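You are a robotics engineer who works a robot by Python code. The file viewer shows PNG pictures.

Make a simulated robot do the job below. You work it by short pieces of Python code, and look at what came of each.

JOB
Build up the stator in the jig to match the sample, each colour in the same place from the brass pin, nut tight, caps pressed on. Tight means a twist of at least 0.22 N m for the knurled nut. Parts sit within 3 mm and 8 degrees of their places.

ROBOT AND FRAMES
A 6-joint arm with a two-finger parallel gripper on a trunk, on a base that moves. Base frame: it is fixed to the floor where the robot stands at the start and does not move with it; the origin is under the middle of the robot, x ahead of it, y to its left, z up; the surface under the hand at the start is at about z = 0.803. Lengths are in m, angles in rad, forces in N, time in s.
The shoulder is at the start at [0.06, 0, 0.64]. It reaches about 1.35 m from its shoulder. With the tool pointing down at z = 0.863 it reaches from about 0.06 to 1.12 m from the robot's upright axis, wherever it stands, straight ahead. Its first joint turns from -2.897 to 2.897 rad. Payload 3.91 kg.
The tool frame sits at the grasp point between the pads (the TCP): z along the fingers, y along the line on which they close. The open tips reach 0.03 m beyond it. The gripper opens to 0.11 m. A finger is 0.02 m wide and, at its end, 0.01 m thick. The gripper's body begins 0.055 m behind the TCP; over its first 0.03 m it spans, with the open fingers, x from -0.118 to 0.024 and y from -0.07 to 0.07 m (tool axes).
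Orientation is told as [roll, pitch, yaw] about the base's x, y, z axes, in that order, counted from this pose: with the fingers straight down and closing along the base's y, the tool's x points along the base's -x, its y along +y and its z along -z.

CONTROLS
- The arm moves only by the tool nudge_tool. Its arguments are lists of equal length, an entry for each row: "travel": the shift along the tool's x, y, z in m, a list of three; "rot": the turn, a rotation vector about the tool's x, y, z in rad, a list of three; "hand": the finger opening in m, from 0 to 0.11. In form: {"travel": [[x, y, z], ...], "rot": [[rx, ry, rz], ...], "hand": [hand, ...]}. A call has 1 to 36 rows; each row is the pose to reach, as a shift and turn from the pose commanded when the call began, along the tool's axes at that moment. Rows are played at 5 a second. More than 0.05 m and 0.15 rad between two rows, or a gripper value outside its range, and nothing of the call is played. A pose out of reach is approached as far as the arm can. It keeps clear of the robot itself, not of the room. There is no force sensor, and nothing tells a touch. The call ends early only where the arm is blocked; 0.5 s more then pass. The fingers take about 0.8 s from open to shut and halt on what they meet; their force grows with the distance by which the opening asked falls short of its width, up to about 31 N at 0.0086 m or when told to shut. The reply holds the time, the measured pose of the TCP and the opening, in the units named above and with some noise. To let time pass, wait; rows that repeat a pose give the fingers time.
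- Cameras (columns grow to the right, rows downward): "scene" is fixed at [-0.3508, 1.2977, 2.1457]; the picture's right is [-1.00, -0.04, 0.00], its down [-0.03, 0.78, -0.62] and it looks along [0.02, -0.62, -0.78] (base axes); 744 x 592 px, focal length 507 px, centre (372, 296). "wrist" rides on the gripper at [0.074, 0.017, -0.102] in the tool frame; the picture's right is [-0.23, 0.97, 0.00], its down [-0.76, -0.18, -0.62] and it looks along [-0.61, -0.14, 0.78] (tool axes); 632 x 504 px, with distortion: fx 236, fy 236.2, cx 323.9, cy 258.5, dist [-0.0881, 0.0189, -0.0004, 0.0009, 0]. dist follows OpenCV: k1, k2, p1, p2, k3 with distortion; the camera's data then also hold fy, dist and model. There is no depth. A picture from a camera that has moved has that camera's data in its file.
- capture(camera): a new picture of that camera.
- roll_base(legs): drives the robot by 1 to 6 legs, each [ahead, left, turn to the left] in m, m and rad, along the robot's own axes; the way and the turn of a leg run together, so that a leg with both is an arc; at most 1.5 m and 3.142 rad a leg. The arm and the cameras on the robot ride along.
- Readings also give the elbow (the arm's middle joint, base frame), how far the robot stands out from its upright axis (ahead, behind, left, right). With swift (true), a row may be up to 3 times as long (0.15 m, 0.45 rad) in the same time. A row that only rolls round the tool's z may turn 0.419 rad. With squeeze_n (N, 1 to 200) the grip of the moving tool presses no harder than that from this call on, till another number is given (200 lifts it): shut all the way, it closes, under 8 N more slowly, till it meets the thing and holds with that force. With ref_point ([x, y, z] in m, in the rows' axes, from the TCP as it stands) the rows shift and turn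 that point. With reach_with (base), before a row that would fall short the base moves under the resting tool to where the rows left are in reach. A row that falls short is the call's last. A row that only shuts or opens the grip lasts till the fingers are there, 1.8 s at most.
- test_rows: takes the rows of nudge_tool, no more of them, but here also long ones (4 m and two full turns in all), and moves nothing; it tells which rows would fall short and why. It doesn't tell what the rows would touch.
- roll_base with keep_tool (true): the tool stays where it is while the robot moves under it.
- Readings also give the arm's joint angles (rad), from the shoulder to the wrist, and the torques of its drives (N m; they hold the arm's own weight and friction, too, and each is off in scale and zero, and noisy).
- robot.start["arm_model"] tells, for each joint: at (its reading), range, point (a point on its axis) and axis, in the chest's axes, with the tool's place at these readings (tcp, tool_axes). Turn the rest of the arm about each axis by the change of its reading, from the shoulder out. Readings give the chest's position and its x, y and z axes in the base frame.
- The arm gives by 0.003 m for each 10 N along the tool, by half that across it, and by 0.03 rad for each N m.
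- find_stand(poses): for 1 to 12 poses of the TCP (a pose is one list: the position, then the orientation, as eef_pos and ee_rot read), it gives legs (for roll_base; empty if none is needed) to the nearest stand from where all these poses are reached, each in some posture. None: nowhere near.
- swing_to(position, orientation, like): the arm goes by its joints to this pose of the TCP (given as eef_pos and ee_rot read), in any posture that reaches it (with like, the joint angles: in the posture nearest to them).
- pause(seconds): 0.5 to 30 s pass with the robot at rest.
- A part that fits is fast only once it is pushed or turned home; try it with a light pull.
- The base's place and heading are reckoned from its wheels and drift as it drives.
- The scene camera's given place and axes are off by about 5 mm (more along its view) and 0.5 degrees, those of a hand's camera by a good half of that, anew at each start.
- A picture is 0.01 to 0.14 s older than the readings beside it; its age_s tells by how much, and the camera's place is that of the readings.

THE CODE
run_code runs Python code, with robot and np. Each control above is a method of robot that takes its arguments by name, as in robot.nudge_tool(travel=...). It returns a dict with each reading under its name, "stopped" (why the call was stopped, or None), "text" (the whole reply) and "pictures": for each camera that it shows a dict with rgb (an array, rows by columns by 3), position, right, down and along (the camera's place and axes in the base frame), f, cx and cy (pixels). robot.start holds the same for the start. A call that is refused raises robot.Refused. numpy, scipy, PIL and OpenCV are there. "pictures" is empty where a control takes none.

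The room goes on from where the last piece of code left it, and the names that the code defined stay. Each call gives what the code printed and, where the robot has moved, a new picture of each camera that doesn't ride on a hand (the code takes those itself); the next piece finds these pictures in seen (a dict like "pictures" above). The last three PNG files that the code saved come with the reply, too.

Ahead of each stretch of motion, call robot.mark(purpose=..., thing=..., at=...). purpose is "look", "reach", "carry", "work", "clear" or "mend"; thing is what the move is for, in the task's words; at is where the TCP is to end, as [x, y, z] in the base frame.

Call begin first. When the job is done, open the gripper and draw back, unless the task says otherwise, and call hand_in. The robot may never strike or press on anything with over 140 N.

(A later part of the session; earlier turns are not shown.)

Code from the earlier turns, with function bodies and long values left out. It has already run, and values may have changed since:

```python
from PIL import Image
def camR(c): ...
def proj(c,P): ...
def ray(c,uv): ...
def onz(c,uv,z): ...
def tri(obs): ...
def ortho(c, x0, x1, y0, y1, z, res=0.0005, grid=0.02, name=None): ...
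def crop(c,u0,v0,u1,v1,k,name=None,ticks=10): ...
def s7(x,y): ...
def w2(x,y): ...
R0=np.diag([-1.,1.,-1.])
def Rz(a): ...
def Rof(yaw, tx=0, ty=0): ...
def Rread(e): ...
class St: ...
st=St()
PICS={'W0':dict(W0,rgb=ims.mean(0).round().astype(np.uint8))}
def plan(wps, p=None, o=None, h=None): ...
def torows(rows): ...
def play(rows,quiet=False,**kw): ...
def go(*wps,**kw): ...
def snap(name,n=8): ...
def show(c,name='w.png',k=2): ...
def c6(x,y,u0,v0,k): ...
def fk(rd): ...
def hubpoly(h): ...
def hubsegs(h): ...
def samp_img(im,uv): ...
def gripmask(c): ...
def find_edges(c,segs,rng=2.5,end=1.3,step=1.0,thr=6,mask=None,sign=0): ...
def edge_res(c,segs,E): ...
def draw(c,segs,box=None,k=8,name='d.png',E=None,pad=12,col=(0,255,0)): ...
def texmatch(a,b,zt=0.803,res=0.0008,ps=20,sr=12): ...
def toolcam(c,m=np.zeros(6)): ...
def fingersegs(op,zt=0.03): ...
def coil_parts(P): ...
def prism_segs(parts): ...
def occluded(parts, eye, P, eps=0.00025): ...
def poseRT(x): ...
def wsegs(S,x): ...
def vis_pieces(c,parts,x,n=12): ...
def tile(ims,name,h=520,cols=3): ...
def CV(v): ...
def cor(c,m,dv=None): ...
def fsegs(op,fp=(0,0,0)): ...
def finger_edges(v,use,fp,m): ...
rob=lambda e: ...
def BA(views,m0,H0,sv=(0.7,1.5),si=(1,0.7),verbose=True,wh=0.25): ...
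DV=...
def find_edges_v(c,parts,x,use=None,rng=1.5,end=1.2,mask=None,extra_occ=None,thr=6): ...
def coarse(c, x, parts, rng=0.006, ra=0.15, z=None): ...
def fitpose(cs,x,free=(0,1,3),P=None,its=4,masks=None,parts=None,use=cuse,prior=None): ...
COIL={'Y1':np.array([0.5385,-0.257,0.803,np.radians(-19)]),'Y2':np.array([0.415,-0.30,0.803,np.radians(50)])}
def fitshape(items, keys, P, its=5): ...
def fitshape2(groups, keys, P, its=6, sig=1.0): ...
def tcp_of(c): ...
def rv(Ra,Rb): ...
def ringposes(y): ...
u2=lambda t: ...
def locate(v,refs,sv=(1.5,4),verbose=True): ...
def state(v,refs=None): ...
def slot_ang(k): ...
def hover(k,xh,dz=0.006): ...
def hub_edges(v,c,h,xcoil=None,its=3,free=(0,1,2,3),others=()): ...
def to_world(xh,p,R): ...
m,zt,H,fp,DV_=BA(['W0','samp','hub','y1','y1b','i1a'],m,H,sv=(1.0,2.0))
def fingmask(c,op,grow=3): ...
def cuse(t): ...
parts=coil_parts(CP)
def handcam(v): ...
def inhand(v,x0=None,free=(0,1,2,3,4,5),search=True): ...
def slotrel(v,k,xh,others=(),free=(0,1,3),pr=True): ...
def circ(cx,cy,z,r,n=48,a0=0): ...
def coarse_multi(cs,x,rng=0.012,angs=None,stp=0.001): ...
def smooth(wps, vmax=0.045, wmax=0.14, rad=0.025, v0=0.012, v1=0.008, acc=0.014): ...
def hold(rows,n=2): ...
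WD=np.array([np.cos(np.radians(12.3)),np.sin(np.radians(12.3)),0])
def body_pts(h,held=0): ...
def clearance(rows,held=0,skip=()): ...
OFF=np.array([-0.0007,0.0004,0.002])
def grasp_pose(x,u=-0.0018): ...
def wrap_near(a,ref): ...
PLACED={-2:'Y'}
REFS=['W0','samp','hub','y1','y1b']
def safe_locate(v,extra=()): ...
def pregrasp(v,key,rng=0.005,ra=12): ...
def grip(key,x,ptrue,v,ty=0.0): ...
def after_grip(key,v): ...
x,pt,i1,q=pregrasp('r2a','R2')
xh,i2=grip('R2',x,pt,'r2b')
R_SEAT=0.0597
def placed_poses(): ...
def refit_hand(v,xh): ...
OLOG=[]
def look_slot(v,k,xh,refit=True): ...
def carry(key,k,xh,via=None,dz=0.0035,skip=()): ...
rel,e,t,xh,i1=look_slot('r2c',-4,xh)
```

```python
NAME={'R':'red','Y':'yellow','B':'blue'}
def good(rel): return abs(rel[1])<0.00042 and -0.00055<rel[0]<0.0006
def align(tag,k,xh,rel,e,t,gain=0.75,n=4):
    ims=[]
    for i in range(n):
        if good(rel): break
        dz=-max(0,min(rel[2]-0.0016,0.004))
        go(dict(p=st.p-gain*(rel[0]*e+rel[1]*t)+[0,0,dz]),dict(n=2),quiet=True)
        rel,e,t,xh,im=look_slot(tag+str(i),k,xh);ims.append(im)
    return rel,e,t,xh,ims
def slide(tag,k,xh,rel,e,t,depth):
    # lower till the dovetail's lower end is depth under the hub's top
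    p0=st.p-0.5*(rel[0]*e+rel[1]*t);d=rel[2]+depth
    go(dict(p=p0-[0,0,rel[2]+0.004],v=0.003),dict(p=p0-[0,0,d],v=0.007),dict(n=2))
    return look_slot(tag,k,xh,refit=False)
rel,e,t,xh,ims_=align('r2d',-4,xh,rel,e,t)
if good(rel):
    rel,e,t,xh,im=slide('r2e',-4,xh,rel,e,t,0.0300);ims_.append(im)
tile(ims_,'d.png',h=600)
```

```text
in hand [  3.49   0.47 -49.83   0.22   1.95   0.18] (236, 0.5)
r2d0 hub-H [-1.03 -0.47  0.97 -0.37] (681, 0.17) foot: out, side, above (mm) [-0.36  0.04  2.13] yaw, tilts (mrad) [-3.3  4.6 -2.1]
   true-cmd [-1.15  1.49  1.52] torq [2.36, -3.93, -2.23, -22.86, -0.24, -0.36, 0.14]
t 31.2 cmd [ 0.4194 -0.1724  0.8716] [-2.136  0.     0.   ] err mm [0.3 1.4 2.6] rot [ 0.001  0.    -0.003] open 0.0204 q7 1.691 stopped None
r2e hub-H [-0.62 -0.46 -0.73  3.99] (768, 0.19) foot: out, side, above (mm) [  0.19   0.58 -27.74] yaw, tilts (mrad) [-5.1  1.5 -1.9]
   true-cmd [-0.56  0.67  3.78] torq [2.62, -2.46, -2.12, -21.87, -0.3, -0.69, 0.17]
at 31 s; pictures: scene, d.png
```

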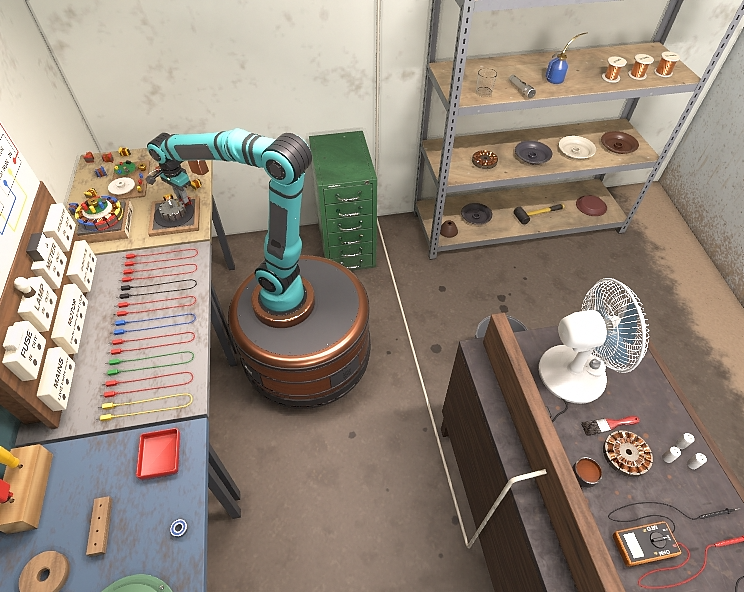

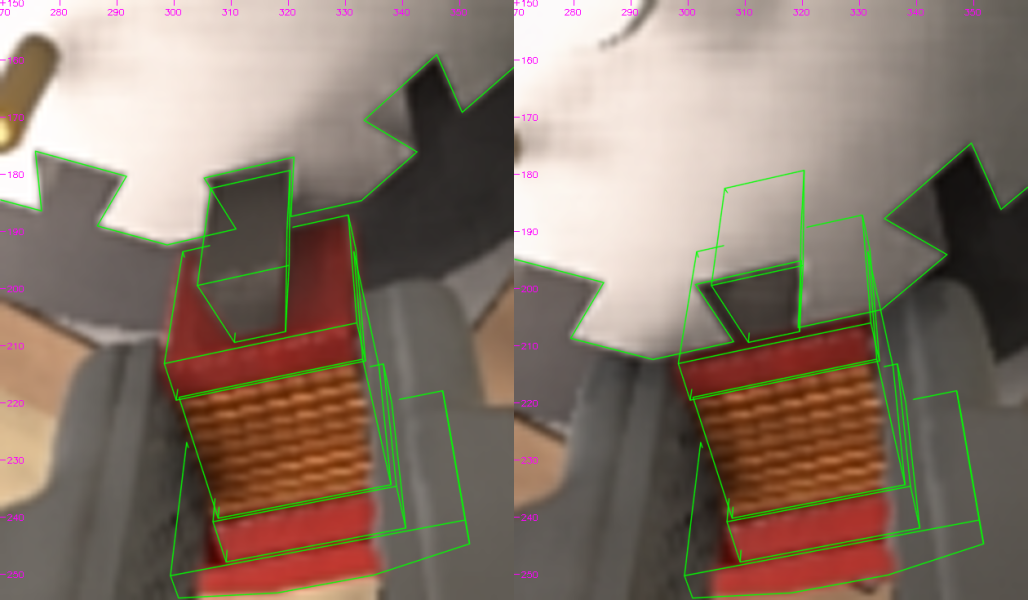

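```python
def leave_to(key,tag,via=None,yaw=None,rise=0.045,ty=0.0,release=True,cruise=0.035,dzpre=0.026):
    if release:
        robot.mark(purpose='clear',thing='coil',at=(st.p+[0,0,0.03]).round(4).tolist());go(dict(h=0.032),quiet=True)
    x=COIL[key];g=grasp_pose(x);pre=g+[0,0,dzpre]-[0,0,0.002];yaw=x[3] if yaw is None else wrap_near(x[3],yaw);COIL[key][3]=yaw
    d=pre-st.p;d[2]=0;u=d/np.linalg.norm(d)
    w=[(st.p+[0,0,rise],st.o.copy(),max(st.h,0.0) if not release else 0.034)]+[(np.array(q[:3]),q[3],0.038) for q in(via or [])]+[(pre-0.015*u+[0,0,cruise],(yaw,0,ty),0.04),(pre,(yaw,0,ty),0.04)]
    rows=hold(smooth(w),2);cl=clearance([(a+OFF,b,c) for a,b,c in rows]);print(len(rows),cl)
    assert all(v[0]>0.003 or (n=='ring' and v[1]<=1) for n,v in cl.items()),cl
    robot.mark(purpose='reach',thing=NAME[key[0]]+' coil',at=g.round(4).tolist())
    r=play(rows);return snap(tag,16)
PLACED[-4]='R'
c=leave_to('B3','b3a');show(c)
x,pt,i1,q=pregrasp('b3a','B3',rng=0.008)
Image.fromarray(i1).save('d.png')
```

```text
16 {'ring': (-0.0084, 0), 'wall': (0.0108, 13)}
t 35.8 cmd [ 0.8215 -0.3599  0.8772] [-2.513  0.     0.   ] err mm [-1.4  1.1  1.8] rot [ 0.004 -0.001 -0.002] open 0.0398 q7 2.07 stopped None
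b3a n 16 dv [-0.71  0.98  1.02  2.02  1.82 -2.77] +- [0.64 0.67 0.76 3.54 3.48 2.73] res 0.207
vis-cmd [-2.7  2.   3.9] [ 6.   2.7 -4.4]
B3 [ 0.82   -0.3626  0.8036 -2.4673] -141.4 (313, 0.4) free z [ 0.8205 -0.3624  0.8048 -2.4678]
at 36 s; pictures: scene, w.png, d.png
```

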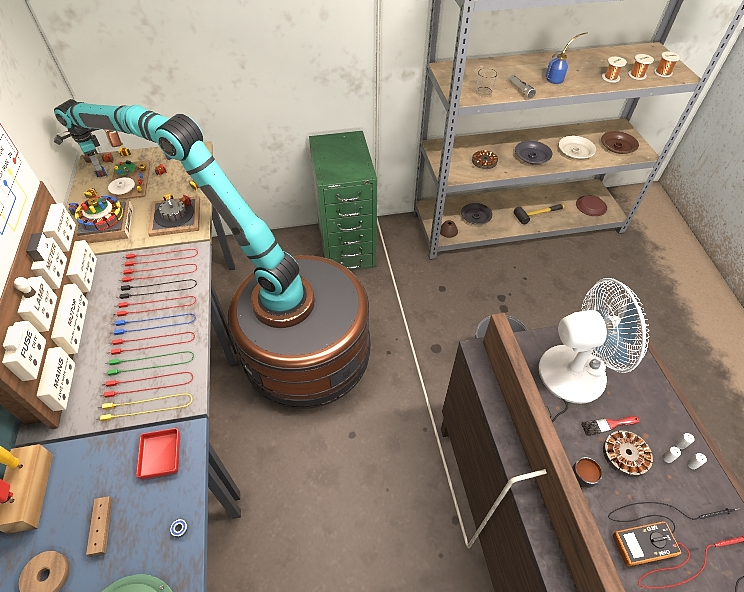

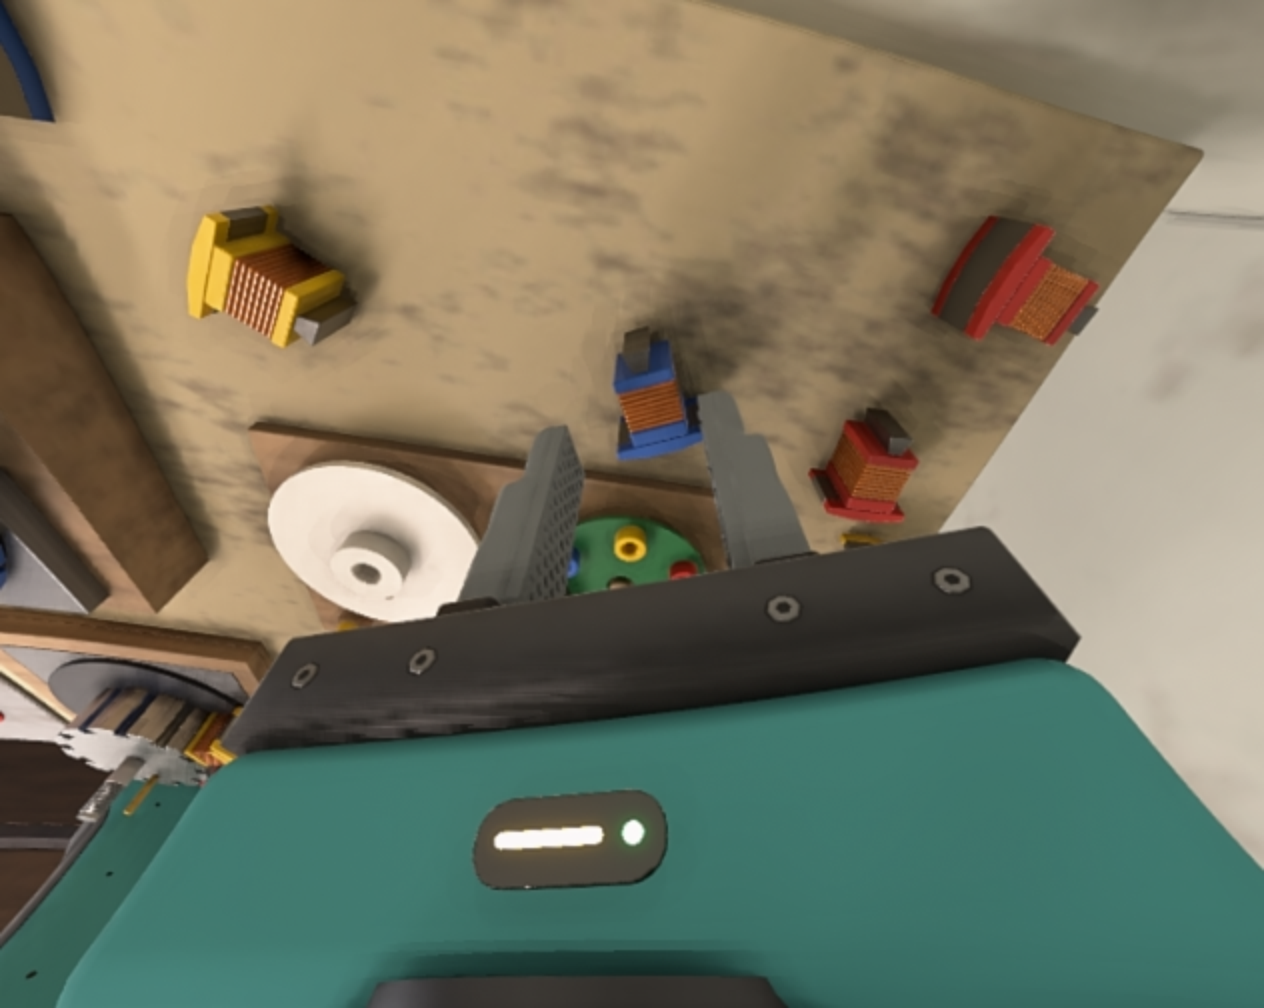

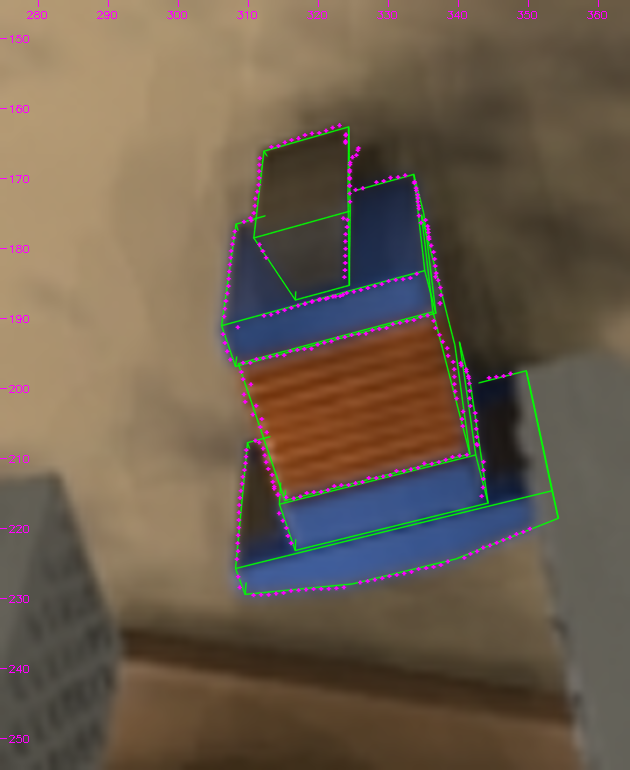

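```python
c=CV('b3a');WN=np.array([-WD[1],WD[0],0])
for uv in((601,74.5),(400,13),(470,31)):
    q_=onz(c,uv,zt);print('table edge',q_.round(4),round(q_@WD,4),round(q_@WN,4))
qc=onz(c,(601,75.5),zt)
for uv in((586,107.2),(630,110)):
    d=ray(c,uv);tt=((qc@WN-0.243)-c['position']@WN)/(d@WN);q_=c['position']+tt*d;print('corner',q_.round(3),round(q_@WD,4))
o=[]
for k_,uv,a0 in(('R4',(512,143),110),('R3',(435,233),-165),('Y3',(133,137),71)):
    p_=onz(c,uv,0.822);x_=coarse_multi([c],[p_[0],p_[1],0.8036,0],rng=0.01,angs=np.radians(a0+np.arange(-30,31,4)));x_,Es,q_=fitpose([c],x_,use=cuse);COIL[k_]=x_
    print(k_,x_.round(4),np.degrees(x_[3]).round(1),q_,'along',round(x_[:3]@WD,4));o.append(draw(c,vis_pieces(c,parts,x_),k=6,name=None))
o.append(crop(c,540,40,632,140,6))
xh,i2=grip('B3',x,pt+[0,0,-0.0006],'b3b');tile(o+[i2],'d.png',h=450)
```

```text
table edge [ 0.9637 -0.4947  0.8024] 0.8362 -0.6886
table edge [ 0.9336 -0.3593  0.8024] 0.8357 -0.5499
table edge [ 0.9442 -0.4012  0.8024] 0.8371 -0.5931
corner [ 1.028 -0.73   0.567] 0.8491
corner [ 1.029 -0.73   0.629] 0.8499
R4 [ 0.9056 -0.4616  0.8036  1.6786] 96.2 (408, 0.29) along 0.7865
R3 [ 0.826  -0.4594  0.8036 -2.8717] -164.5 (329, 0.39) along 0.7092
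Y3 [ 0.8084 -0.2272  0.8036  1.2956] 74.2 (477, 0.52) along 0.7414
t 37.5 cmd [ 0.823  -0.3627  0.8502] [-2.467  0.     0.   ] err mm [-0.3  1.5 -0.1] rot [ 0.004  0.003 -0.004] open 0.0201 q7 2.026 stopped None
b3b n 30 dv [-0.74  1.75  1.43  3.01  0.92 -3.31] +- [0.5  0.57 0.61 3.54 3.43 2.24] res 0.099
in hand [  2.2    0.52 -49.08   7.38   8.35  -4.63] (225, 0.26) table says z -50.02 open 0.0201
at 38 s; pictures: scene, d.png
```

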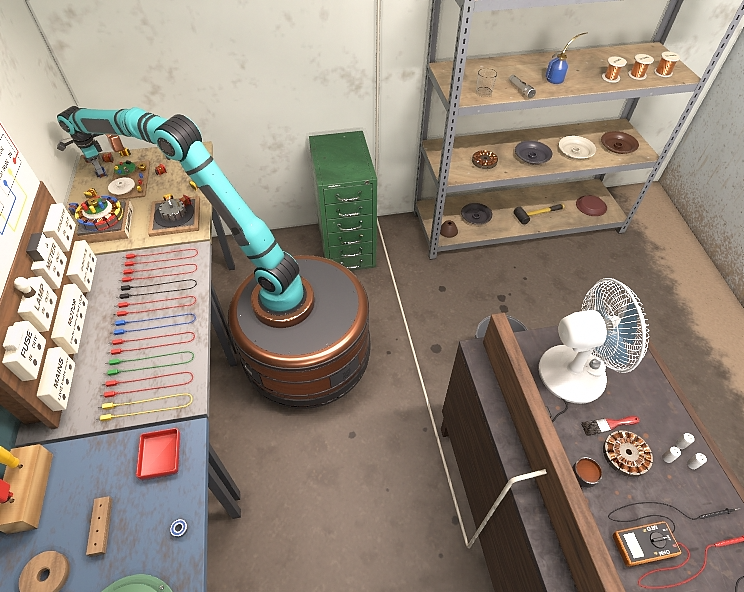

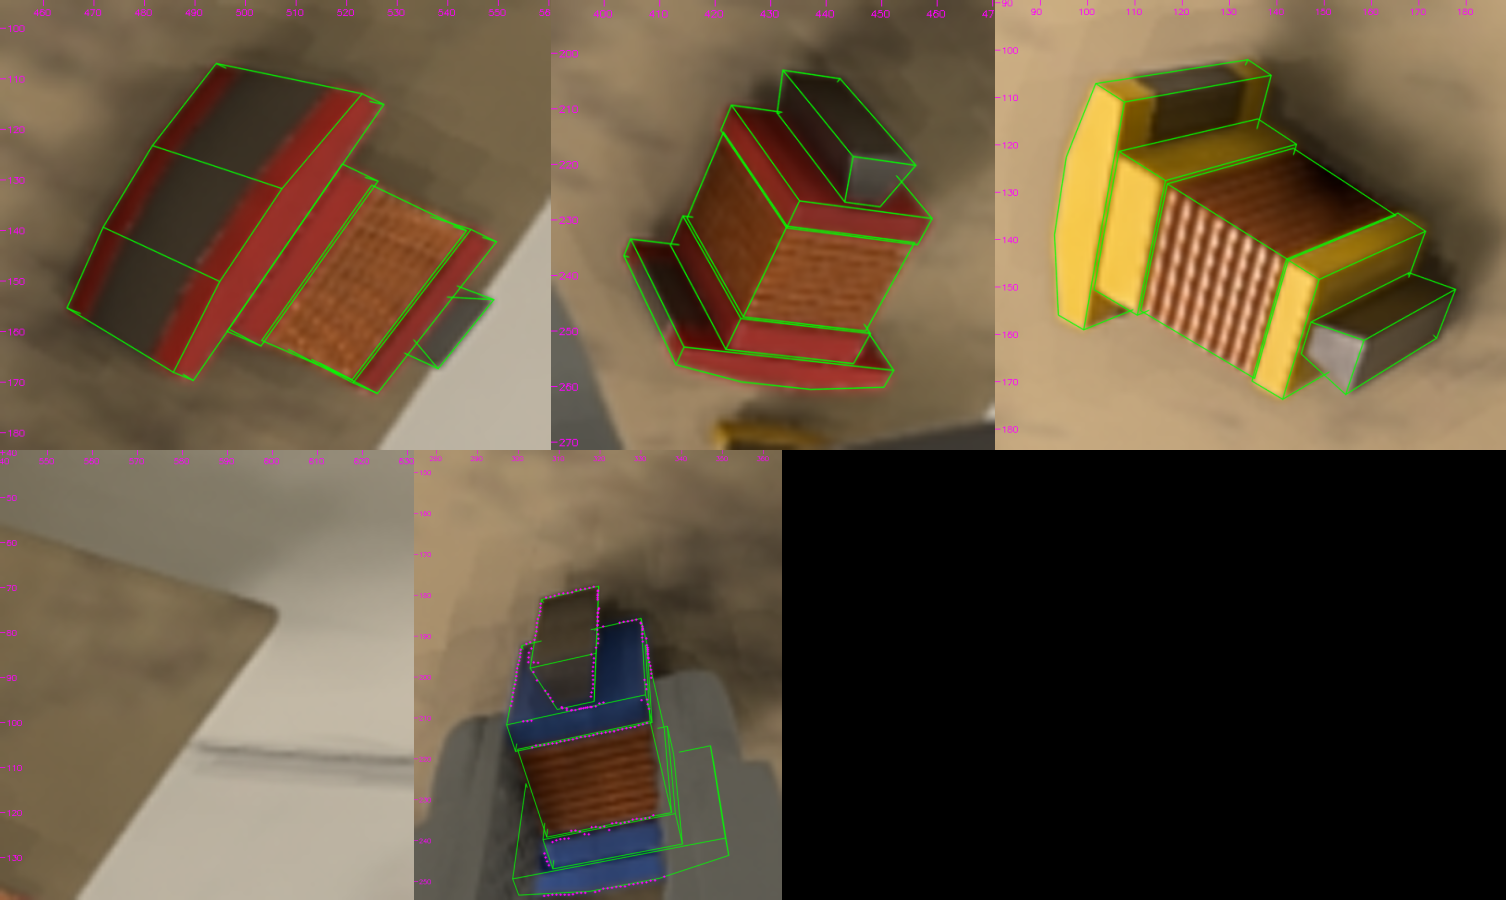

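```python
WALL=0.847
def carry(key,k,xh,dz=0.0035,skip=(),first=None,ty=0.0):
    x=xh.copy();x[3]=0;p,a=hover(k,x,dz);p=p-OFF;COIL.pop(key,None)
    d=p-st.p;d[2]=0;u=d/np.linalg.norm(d)
    for top in(p[2]+0.012,0.935,0.948,0.955):
        w=([first] if first else [(np.r_[st.p[:2],0.912]+0.004*u,st.o[0],0)])+[(np.r_[p[:2],top],a,0),(p,a,0)]
        if top>0.93: w.insert(1,(np.r_[p[:2]-min(0.13,np.linalg.norm(d)*0.6)*u[:2],top],a+(st.o[0]-a)*min(0.13/np.linalg.norm(d),0.6),0))
        rows=hold(smooth(w,v1=0.004,rad=0.02),2);cl=clearance([(a_+OFF,b_,0.0204) for a_,b_,c_ in rows],held=-xh[2],skip=skip)
        ok=all(v[0]>(0.0015 if n=='ring' else 0.003 if n=='wall' else 0.008) for n,v in cl.items())
        if ok: break
    print(len(rows),'top',round(top,3),cl);assert ok
    robot.mark(purpose='carry',thing=NAME[key[0]]+' coil',at=(p-[0,0,0.032]).round(4).tolist())
    return play(rows)
def insert(tag,k,xh,depth=0.030):
    rel,e,t,xh,i1=look_slot(tag+'c',k,xh);ims=[i1]
    assert abs(rel[0])<0.004 and abs(rel[1])<0.004
    rel,e,t,xh,more=align(tag+'d',k,xh,rel,e,t);ims+=more
    if good(rel):
        rel,e,t,xh,im=slide(tag+'e',k,xh,rel,e,t,depth);ims.append(im)
    ims.append(list(PICS.values())[-1]['rgb'][0:330,150:480])
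    tile(ims,'d.png',h=520,cols=4);return rel,e,t,xh
OFF=np.array([-0.001,0.001,0.0013])
xh[2]=-0.0493
r=carry('B3',-6,xh)
rel,e,t,xh=insert('b3',-6,xh)
```

```text
18 top 0.955 {'pin': (0.0078, 13), 'ring': (0.0023, 17)}
Traceback (most recent call last):
  File "code42", line 25, in <module>
    r=carry('B3',-6,xh)
  File "code42", line 12, in carry
    print(len(rows),'top',round(top,3),cl);assert ok
                                                  ^^
AssertionError
at 38 s; pictures: none, as the robot has not moved
```

```python
def carry(key,k,xh,dz=0.0035,skip=(),first=None,ty=0.0):
    x=xh.copy();x[3]=0;p,a=hover(k,x,dz);p=p-OFF;COIL.pop(key,None)
    d=p-st.p;d[2]=0;u=d/np.linalg.norm(d)
    for top in(p[2]+0.012,0.935,0.948,0.955):
        w=([first] if first else [(np.r_[st.p[:2],0.912]+0.004*u,st.o[0],0)])+[(np.r_[p[:2],top],a,0),(p,a,0)]
        if top>0.93: w.insert(1,(np.r_[p[:2]-min(0.13,np.linalg.norm(d)*0.6)*u[:2],top],a+(st.o[0]-a)*min(0.13/np.linalg.norm(d),0.6),0))
        rows=hold(smooth(w,v1=0.004,rad=0.02),2);cl=clearance([(a_+OFF,b_,0.0204) for a_,b_,c_ in rows],held=-xh[2],skip=skip)
        ok=all(v[0]>{'ring':0.0015,'wall':0.003,'pin':0.007}.get(n,0.010) for n,v in cl.items())
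        if ok: break
    print(len(rows),'top',round(top,3),cl);assert ok
    robot.mark(purpose='carry',thing=NAME[key[0]]+' coil',at=(p-[0,0,0.032]).round(4).tolist())
    return play(rows)
r=carry('B3',-6,xh)
rel,e,t,xh=insert('b3',-6,xh)
```

```text
18 top 0.948 {'stud': (0.012, 12), 'pin': (0.0076, 13), 'ring': (0.0023, 17)}
t 41.9 cmd [ 0.3923 -0.1221  0.9053] [-3.183  0.     0.   ] err mm [-0.4  0.5  1.1] rot [0.004 0.001 0.003] open 0.0201 q7 2.826 stopped None
in hand [  2.12   0.18 -49.4   -0.46   0.28   1.77] (231, 0.55)
b3c hub-H [-0.5  -1.62  0.06  2.7 ] (612, 0.14) foot: out, side, above (mm) [-0.24 -0.88  5.61] yaw, tilts (mrad) [-0.7 -2.  -2.7]
   true-cmd [-0.61  1.26  3.04] torq [2.62, 1.07, -2.23, -22.67, -0.12, -0.23, 0.14]
in hand [  2.18   0.13 -49.54  -0.4    0.11   4.27] (236, 0.57)
b3d0 hub-H [-0.8  -1.31 -0.59  2.6 ] (624, 0.16) foot: out, side, above (mm) [0.52 0.99 1.1 ] yaw, tilts (mrad) [-0.5 -3.8  1.3]
   true-cmd [-1.25 -0.04  2.61] torq [2.51, 0.35, -2.36, -22.58, -0.26, -0.11, 0.19]
in hand [  2.24   0.18 -49.67  -0.82   0.52   4.91] (233, 0.58)
b3d1 hub-H [ 0.01 -1.78 -0.85  3.48] (622, 0.15) foot: out, side, above (mm) [0.85 0.2  0.47] yaw, tilts (mrad) [-1.3 -3.2  3. ]
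   true-cmd [-1.97  0.05  2.09] torq [2.53, 0.41, -2.43, -22.85, -0.13, -0.14, 0.14]
in hand [  2.17   0.17 -49.7   -0.86   0.59   8.08] (246, 0.62)
b3d2 hub-H [-0.81 -1.4   0.36  3.44] (610, 0.15) foot: out, side, above (mm) [-0.98 -0.9   1.3 ] yaw, tilts (mrad) [-2.  -1.4  2.1]
   true-cmd [-0.6   1.03  2.95] torq [2.54, 0.87, -2.5, -23.22, -0.04, -0.32, 0.12]
in hand [  2.06   0.25 -49.65  -1.04   0.87  10.83] (235, 0.58)
b3d3 hub-H [-0.04 -1.64 -0.35  3.27] (608, 0.17) foot: out, side, above (mm) [-1.06  0.27  1.09] yaw, tilts (mrad) [-1.9 -1.2  6.9]
   true-cmd [-0.01  0.61  2.61] torq [2.28, -0.04, -2.48, -22.67, -0.23, -0.32, 0.21]
at 45 s; pictures: scene, d.png
```

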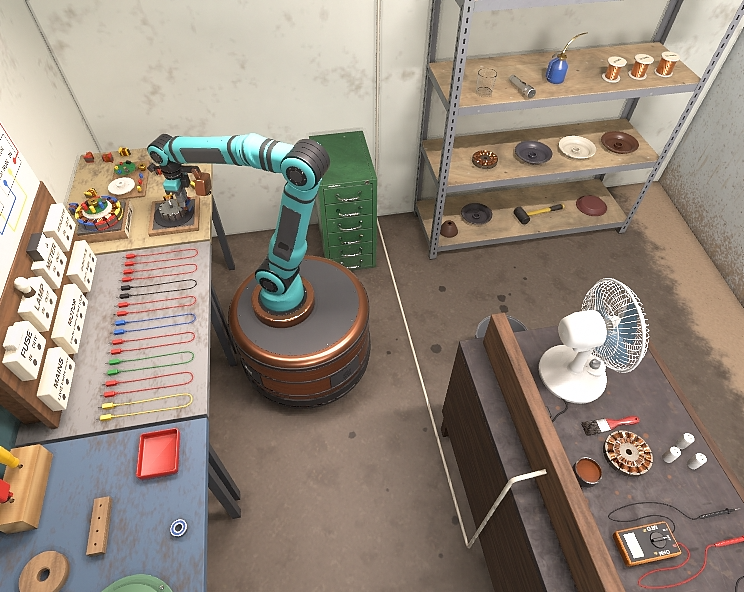

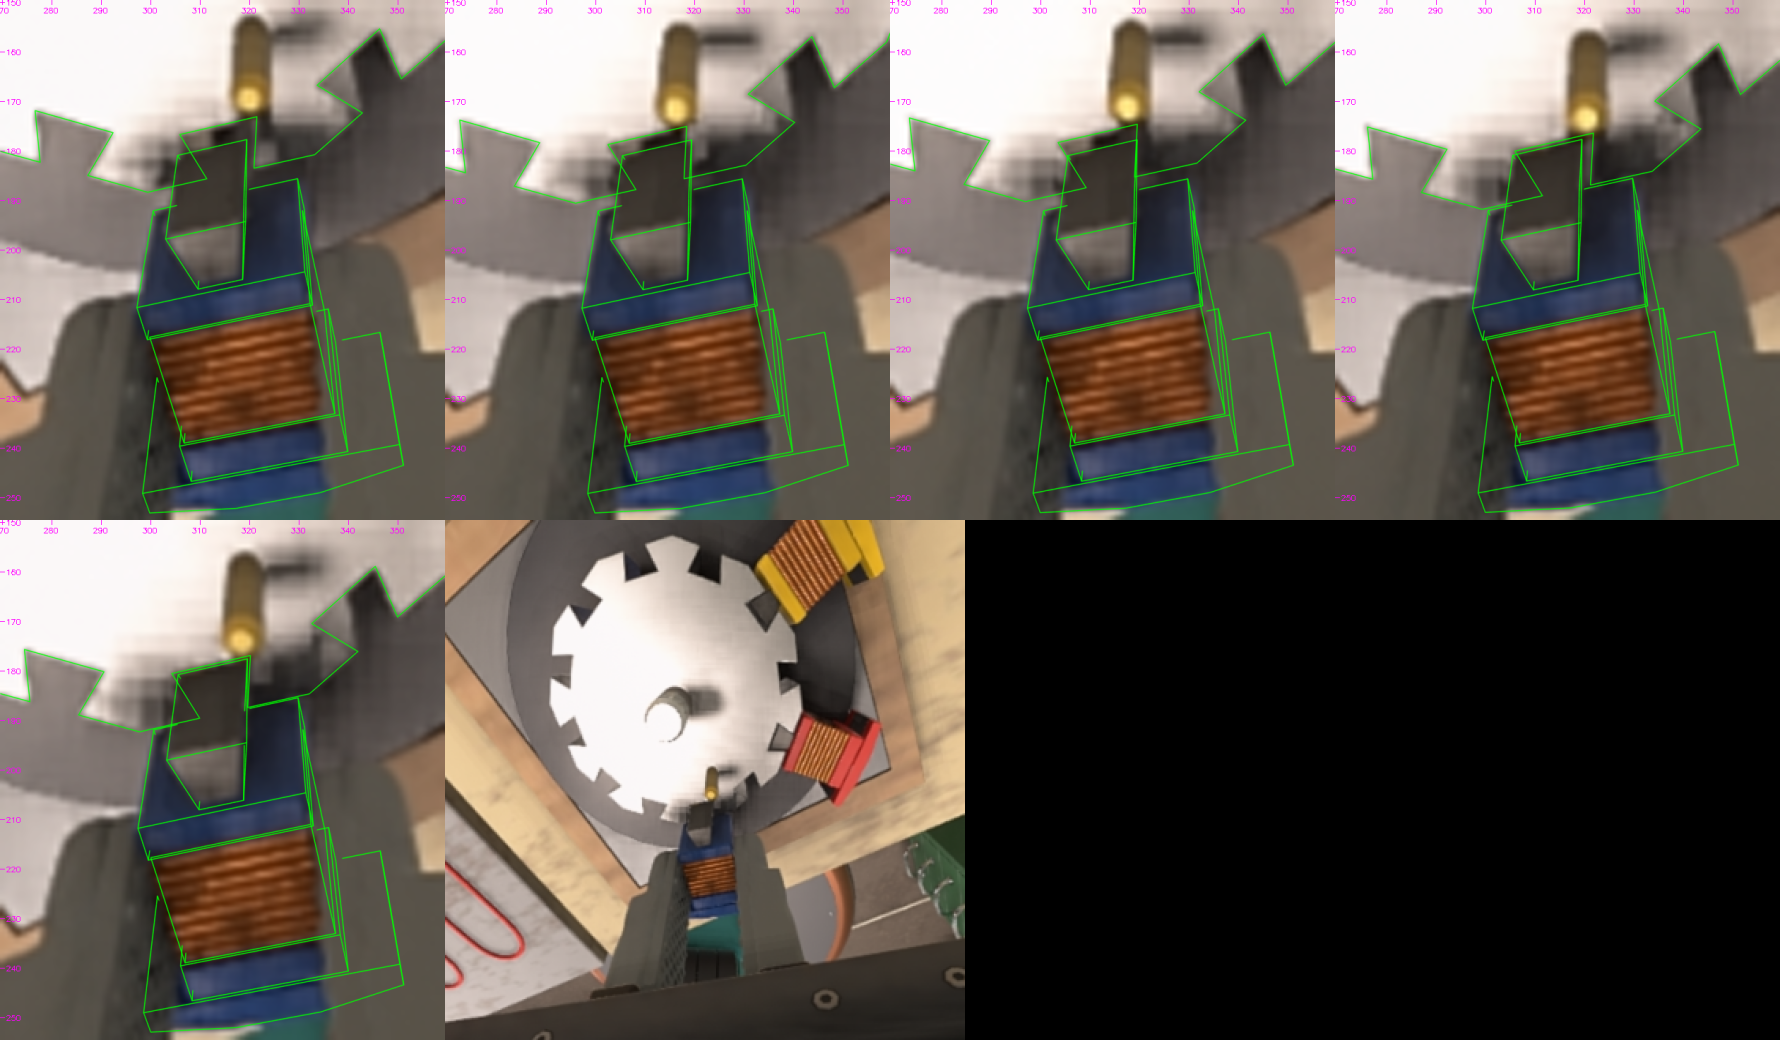

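```python
OFF=np.array([-0.0009,0.0007,0.002])
def est_err(rel,e,t,wt=0.5):
    # expected error after the next move: part of the present offset will not last
    d=(OLOG[-1][2]-OFF)*(1-wt);return rel[0]*e+rel[1]*t-np.r_[d[:2],0]
def enter(tag,k,xh,rel,e,t):
    p0=st.p-est_err(rel,e,t);z0=st.p[2]-rel[2]
    w=[dict(p=np.r_[p0[:2],z0+0.0012],v=0.003)] if rel[2]>0.002 else []
    go(*w,dict(p=np.r_[p0[:2],z0-0.0045],v=0.002),dict(n=1),quiet=True)
    return look_slot(tag,k,xh,refit=False)
rel,e,t,xh,im=enter('b3e',-6,xh,rel,e,t);tile([im,crop(PICS['b3e'],270,150,360,255,7)],'d.png',h=600)
```

```text
b3e hub-H [-0.13 -1.14 -0.26  3.7 ] (642, 0.17) foot: out, side, above (mm) [ 0.37  0.18 -3.94] yaw, tilts (mrad) [-0.9 -2.7  9.5]
   true-cmd [-0.97  0.38  3.14] torq [3.33, 0.57, -2.48, -22.29, -0.57, -0.07, 0.24]
at 46 s; pictures: scene, d.png
```

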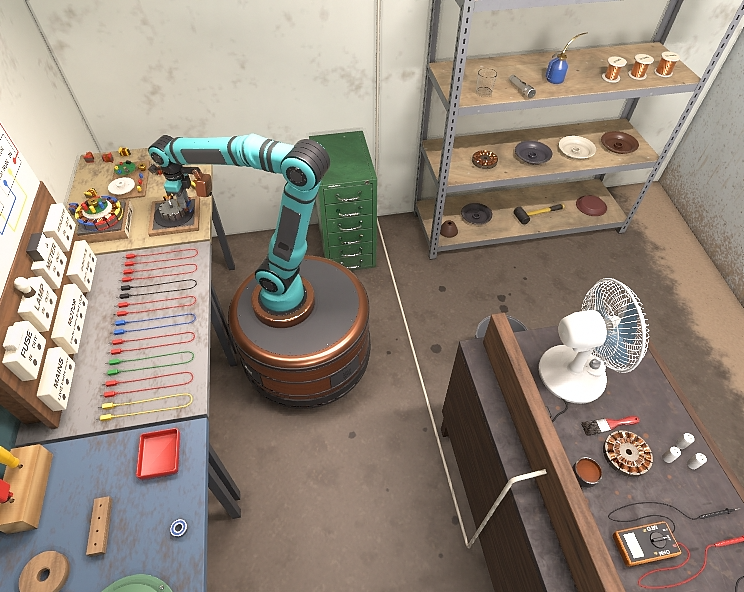

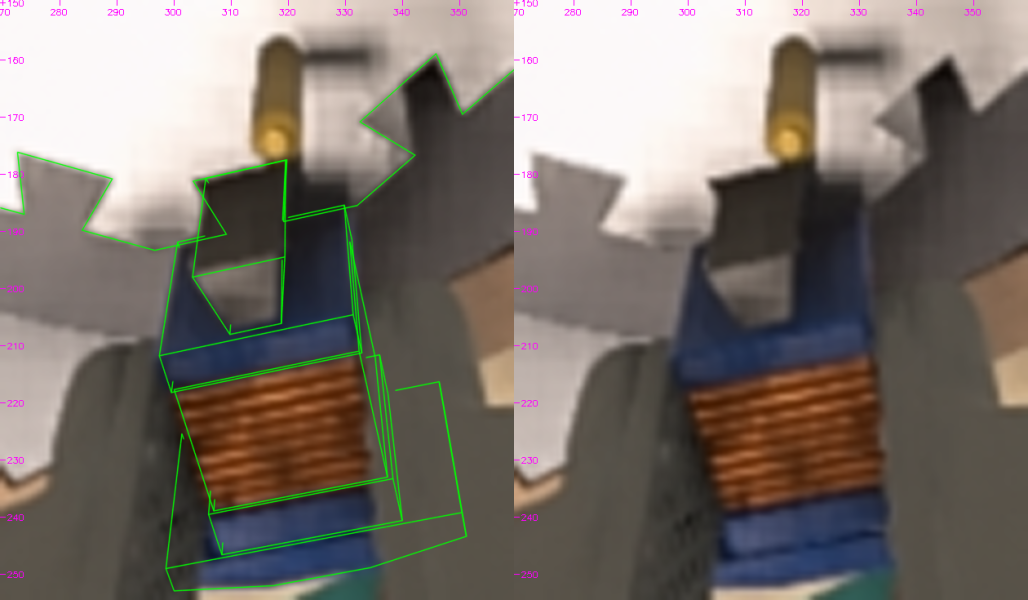

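```python
def home(tag,k,xh,rel,e,t,depth=0.0295):
    d=rel[2]+depth
    go(dict(p=st.p-0.3*(rel[0]*e+rel[1]*t)-[0,0,d],v=0.008),dict(n=2),quiet=True)
    return look_slot(tag,k,xh,refit=False)
rel,e,t,xh,im=home('b3f',-6,xh,rel,e,t)
assert rel[2]<-0.027
PLACED[-6]='B'
c=leave_to('B1','b1a',via=[(0.42,-0.22,0.925,-2.7)]);show(c)
x,pt,i1,q=pregrasp('b1a','B1',rng=0.006);tile([im,i1],'d.png',h=600)
```

```text
b3f hub-H [ 0.03 -1.38  1.02  3.55] (660, 0.18) foot: out, side, above (mm) [  0.81   0.06 -28.45] yaw, tilts (mrad) [-1.8 -1.1  9.7]
   true-cmd [-1.52  0.57  4.18] torq [1.9, 1.2, -2.3, -20.04, 0.28, -0.01, 0.04]
19 {'ring': (-0.0097, 0), 'pin': (0.0114, 2)}
t 52.2 cmd [ 0.5776 -0.4923  0.8772] [-1.326  0.     0.   ] err mm [-3.2 -1.9 -0.1] rot [ 0.004 -0.001 -0.001] open 0.0393 q7 0.559 stopped None
b1a n 50 dv [-0.8   2.38  0.18  3.21  0.27 -2.83] +- [0.57 0.62 0.34 3.35 3.01 1.44] res 0.057
vis-cmd [-3.  -0.3  1.6] [ 5.3 -0.2 -0.7]
B1 [ 0.5782 -0.4926  0.8036 -1.3328] -76.4 (354, 0.35) free z [ 0.5782 -0.4932  0.8023 -1.3334]
at 52 s; pictures: scene, w.png, d.png
```

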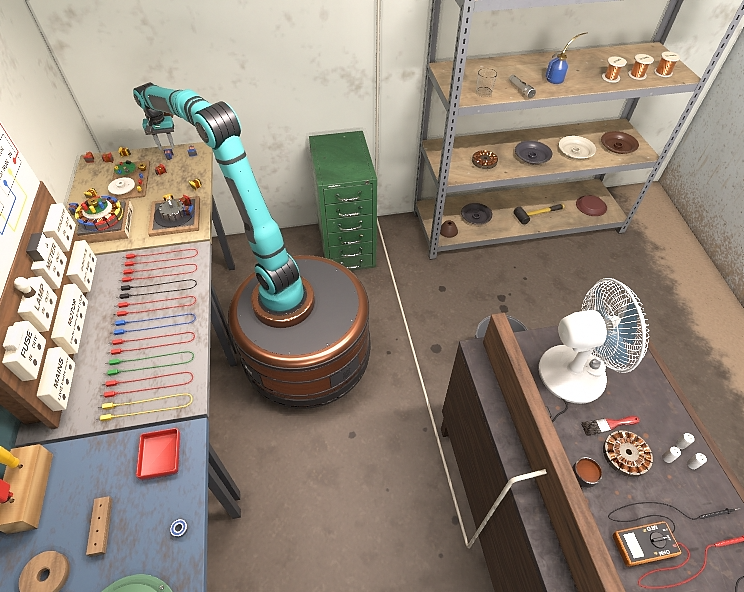

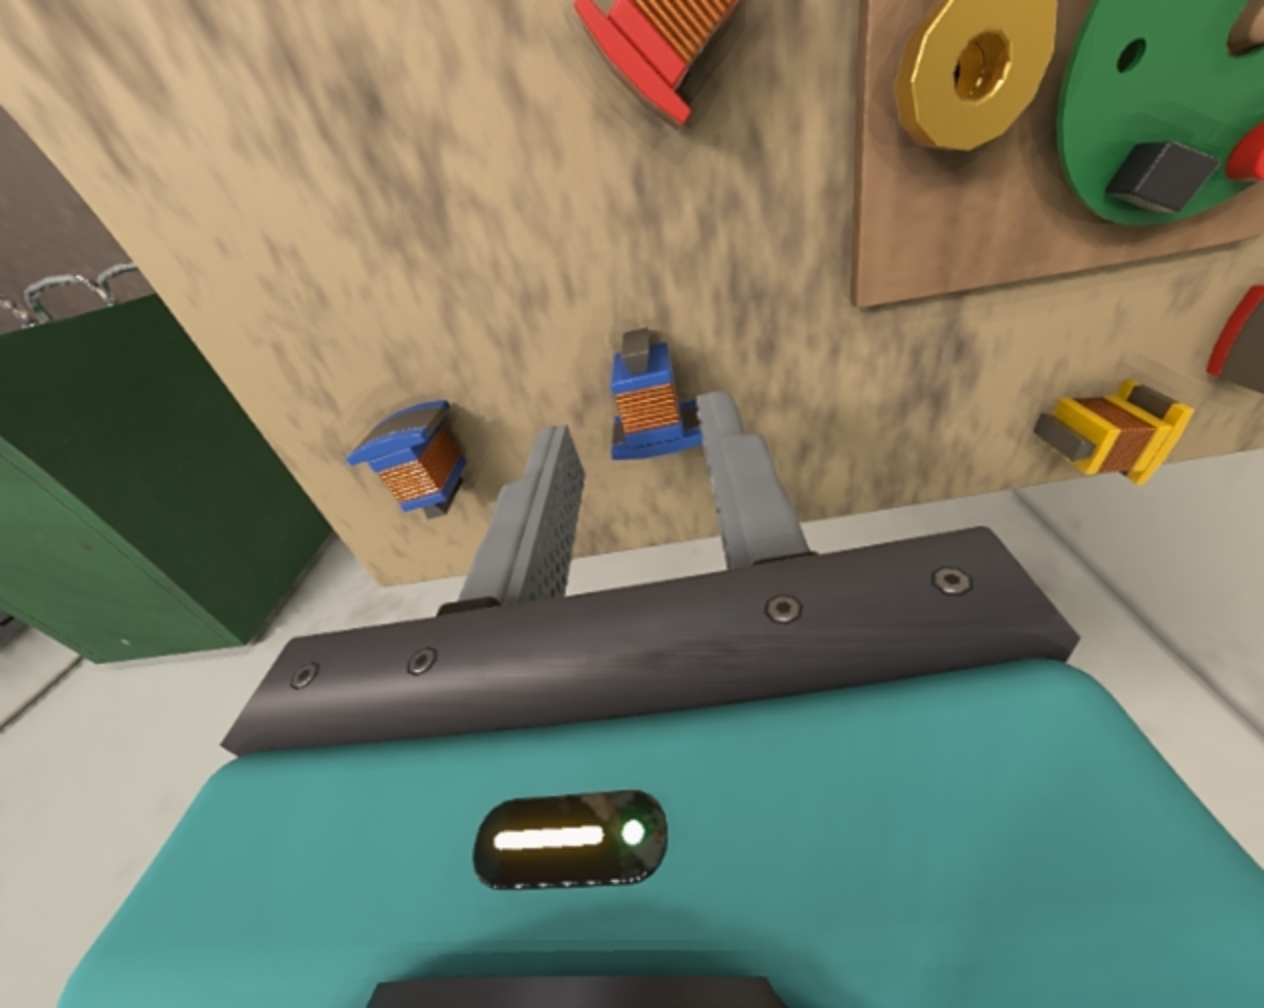

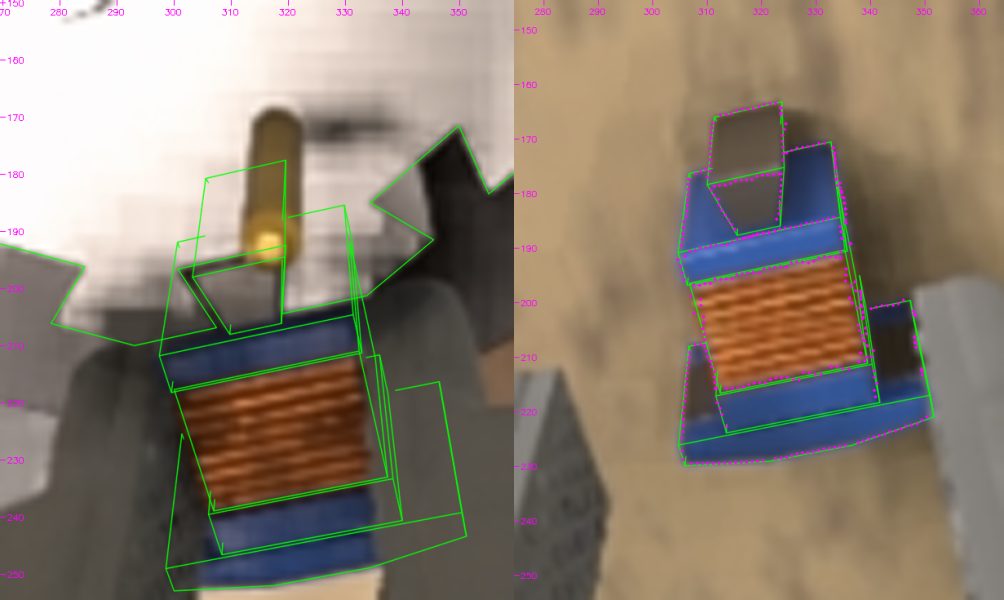

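```python
def entered(rel): return rel[2]<-0.0022
def start_insert(tag,k,xh):
    rel,e,t,xh,i1=look_slot(tag+'c',k,xh);assert abs(rel[0])<0.004 and abs(rel[1])<0.004
    rel,e,t,xh,i2=enter(tag+'d',k,xh,rel,e,t)
    return rel,e,t,xh,[i1,i2,crop(PICS[tag+'d'],270,150,360,255,7)]
xh,i2=grip('B1',x,pt,'b1b');assert 0.019<st.r['opening']<0.0215
r=carry('B1',0,xh)
rel,e,t,xh,ims_=start_insert('b1',0,xh);tile([i2]+ims_,'d.png',h=520,cols=4)
```

```text
t 54.1 cmd [ 0.5796 -0.4906  0.851 ] [-1.333  0.     0.   ] err mm [-1.5  0.2  3.3] rot [ 0.004  0.001 -0.001] open 0.0203 q7 0.574 stopped None
b1b n 104 dv [-0.18  2.75 -0.06  3.5   0.39 -1.46] +- [0.14 0.38 0.18 2.46 0.67 0.52] res 0.036
in hand [  4.05   0.23 -52.1   15.09  -2.32  -2.02] (249, 0.27) table says z -51.51 open 0.0203
16 top 0.919 {'ring': (0.0023, 15)}
t 58.1 cmd [ 0.5052 -0.1273  0.9074] [-0.042  0.     0.   ] err mm [-1.  -0.1  0.9] rot [-0.003  0.001  0.001] open 0.0203 q7 -0.234 stopped None
in hand [  3.82   0.13 -51.97   0.74  -0.14   2.18] (252, 0.37)
b1c hub-H [-0.2  -1.44 -0.61  1.6 ] (543, 0.16) foot: out, side, above (mm) [-0.43 -0.18  4.67] yaw, tilts (mrad) [-2.8 -3.5  3.9]
   true-cmd [-1.    0.86  2.47] torq [2.64, -10.12, -2.17, -22.72, -0.2, -0.48, 0.15]
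b1d hub-H [ 0.4  -1.46 -0.27  1.57] (556, 0.18) foot: out, side, above (mm) [-0.1  -0.11 -3.68] yaw, tilts (mrad) [-3.  -1.3  5. ]
   true-cmd [-1.    0.55  3.27] torq [3.75, -10.04, -2.39, -22.8, -0.46, -0.73, 0.11]
at 60 s; pictures: scene, d.png
```

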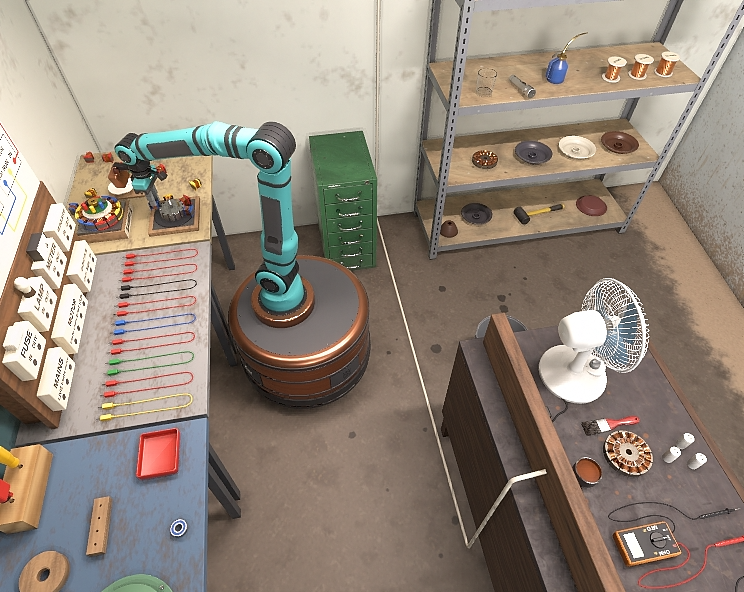

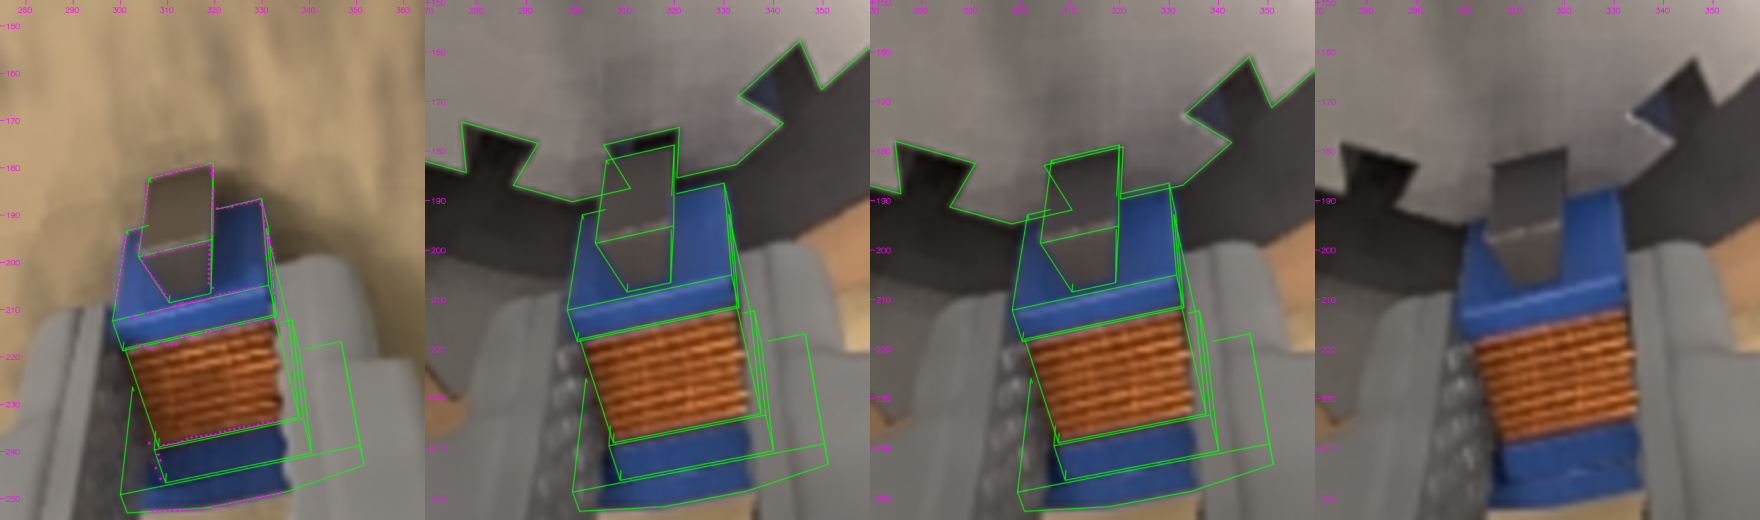

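```python
rel,e,t,xh,im=home('b1e',0,xh,rel,e,t)
assert rel[2]<-0.027
PLACED[0]='B'
def grip(key,x,ptrue,v):
    g=grasp_pose(x,u=-0.001);d=ptrue-st.p;d[:2]=0.4*d[:2]+0.6*OFF[:2];d[2]=0.3*d[2]+0.7*0.0034;tg=g-d;yaw=wrap_near(x[3],st.o[0])
    r=go(dict(p=tg+[0,0,0.012],yaw=yaw,h=0.036,v=0.015),dict(p=tg+[0,0,0.003],h=0.034),dict(p=tg,h=0.033),dict(n=1),dict(h=0.0))
    assert 0.019<r['opening']<0.0215
    return after_grip(key,v)
c=leave_to('Y2','y2a',cruise=0.04)
x,pt,i1,q=pregrasp('y2a','Y2',rng=0.005);assert q[1]<0.6
xh,i2=grip('Y2',x,pt,'y2b');tile([im,i1,i2],'d.png',h=600)
```

```text
b1e hub-H [ 0.33 -0.5   0.04  4.99] (616, 0.18) foot: out, side, above (mm) [ -0.47   0.07 -28.23] yaw, tilts (mrad) [-2.5  0.4  5.2]
   true-cmd [-1.39  0.82  4.54] torq [2.03, -7.78, -2.41, -19.09, -0.16, -0.37, 0.16]
13 {'ring': (-0.0079, 0)}
t 64.7 cmd [ 0.4122 -0.3038  0.8772] [0.88 0.   0.  ] err mm [-0.8 -1.8  2.1] rot [0.002 0.002 0.002] open 0.0406 q7 -1.597 stopped None
y2a n 234 dv [ 1.54  0.93  0.38 -1.86 -0.04 -1.1 ] +- [0.15 0.21 0.27 1.06 1.04 0.46] res 0.047
vis-cmd [1.7 1.1 3. ] [ 1.7 -0.5  1.4]
Y2 [ 0.4133 -0.3026  0.8036  0.8847] 50.7 (384, 0.37) free z [ 0.4135 -0.3025  0.8031  0.8854]
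t 66.4 cmd [ 0.4126 -0.3042  0.8499] [0.885 0.    0.   ] err mm [-0.8  1.4  2.3] rot [ 0.001 -0.003 -0.005] open 0.0202 q7 -1.597 stopped None
y2b n 182 dv [ 2.05  2.96  0.81 -1.5   1.88 -2.85] +- [0.12 0.2  0.27 1.09 1.08 0.48] res 0.061
in hand [ -0.78  -0.1  -50.14   3.01 -12.17  -3.78] (275, 0.29) table says z -50.32 open 0.0202
at 66 s; pictures: scene, d.png
```

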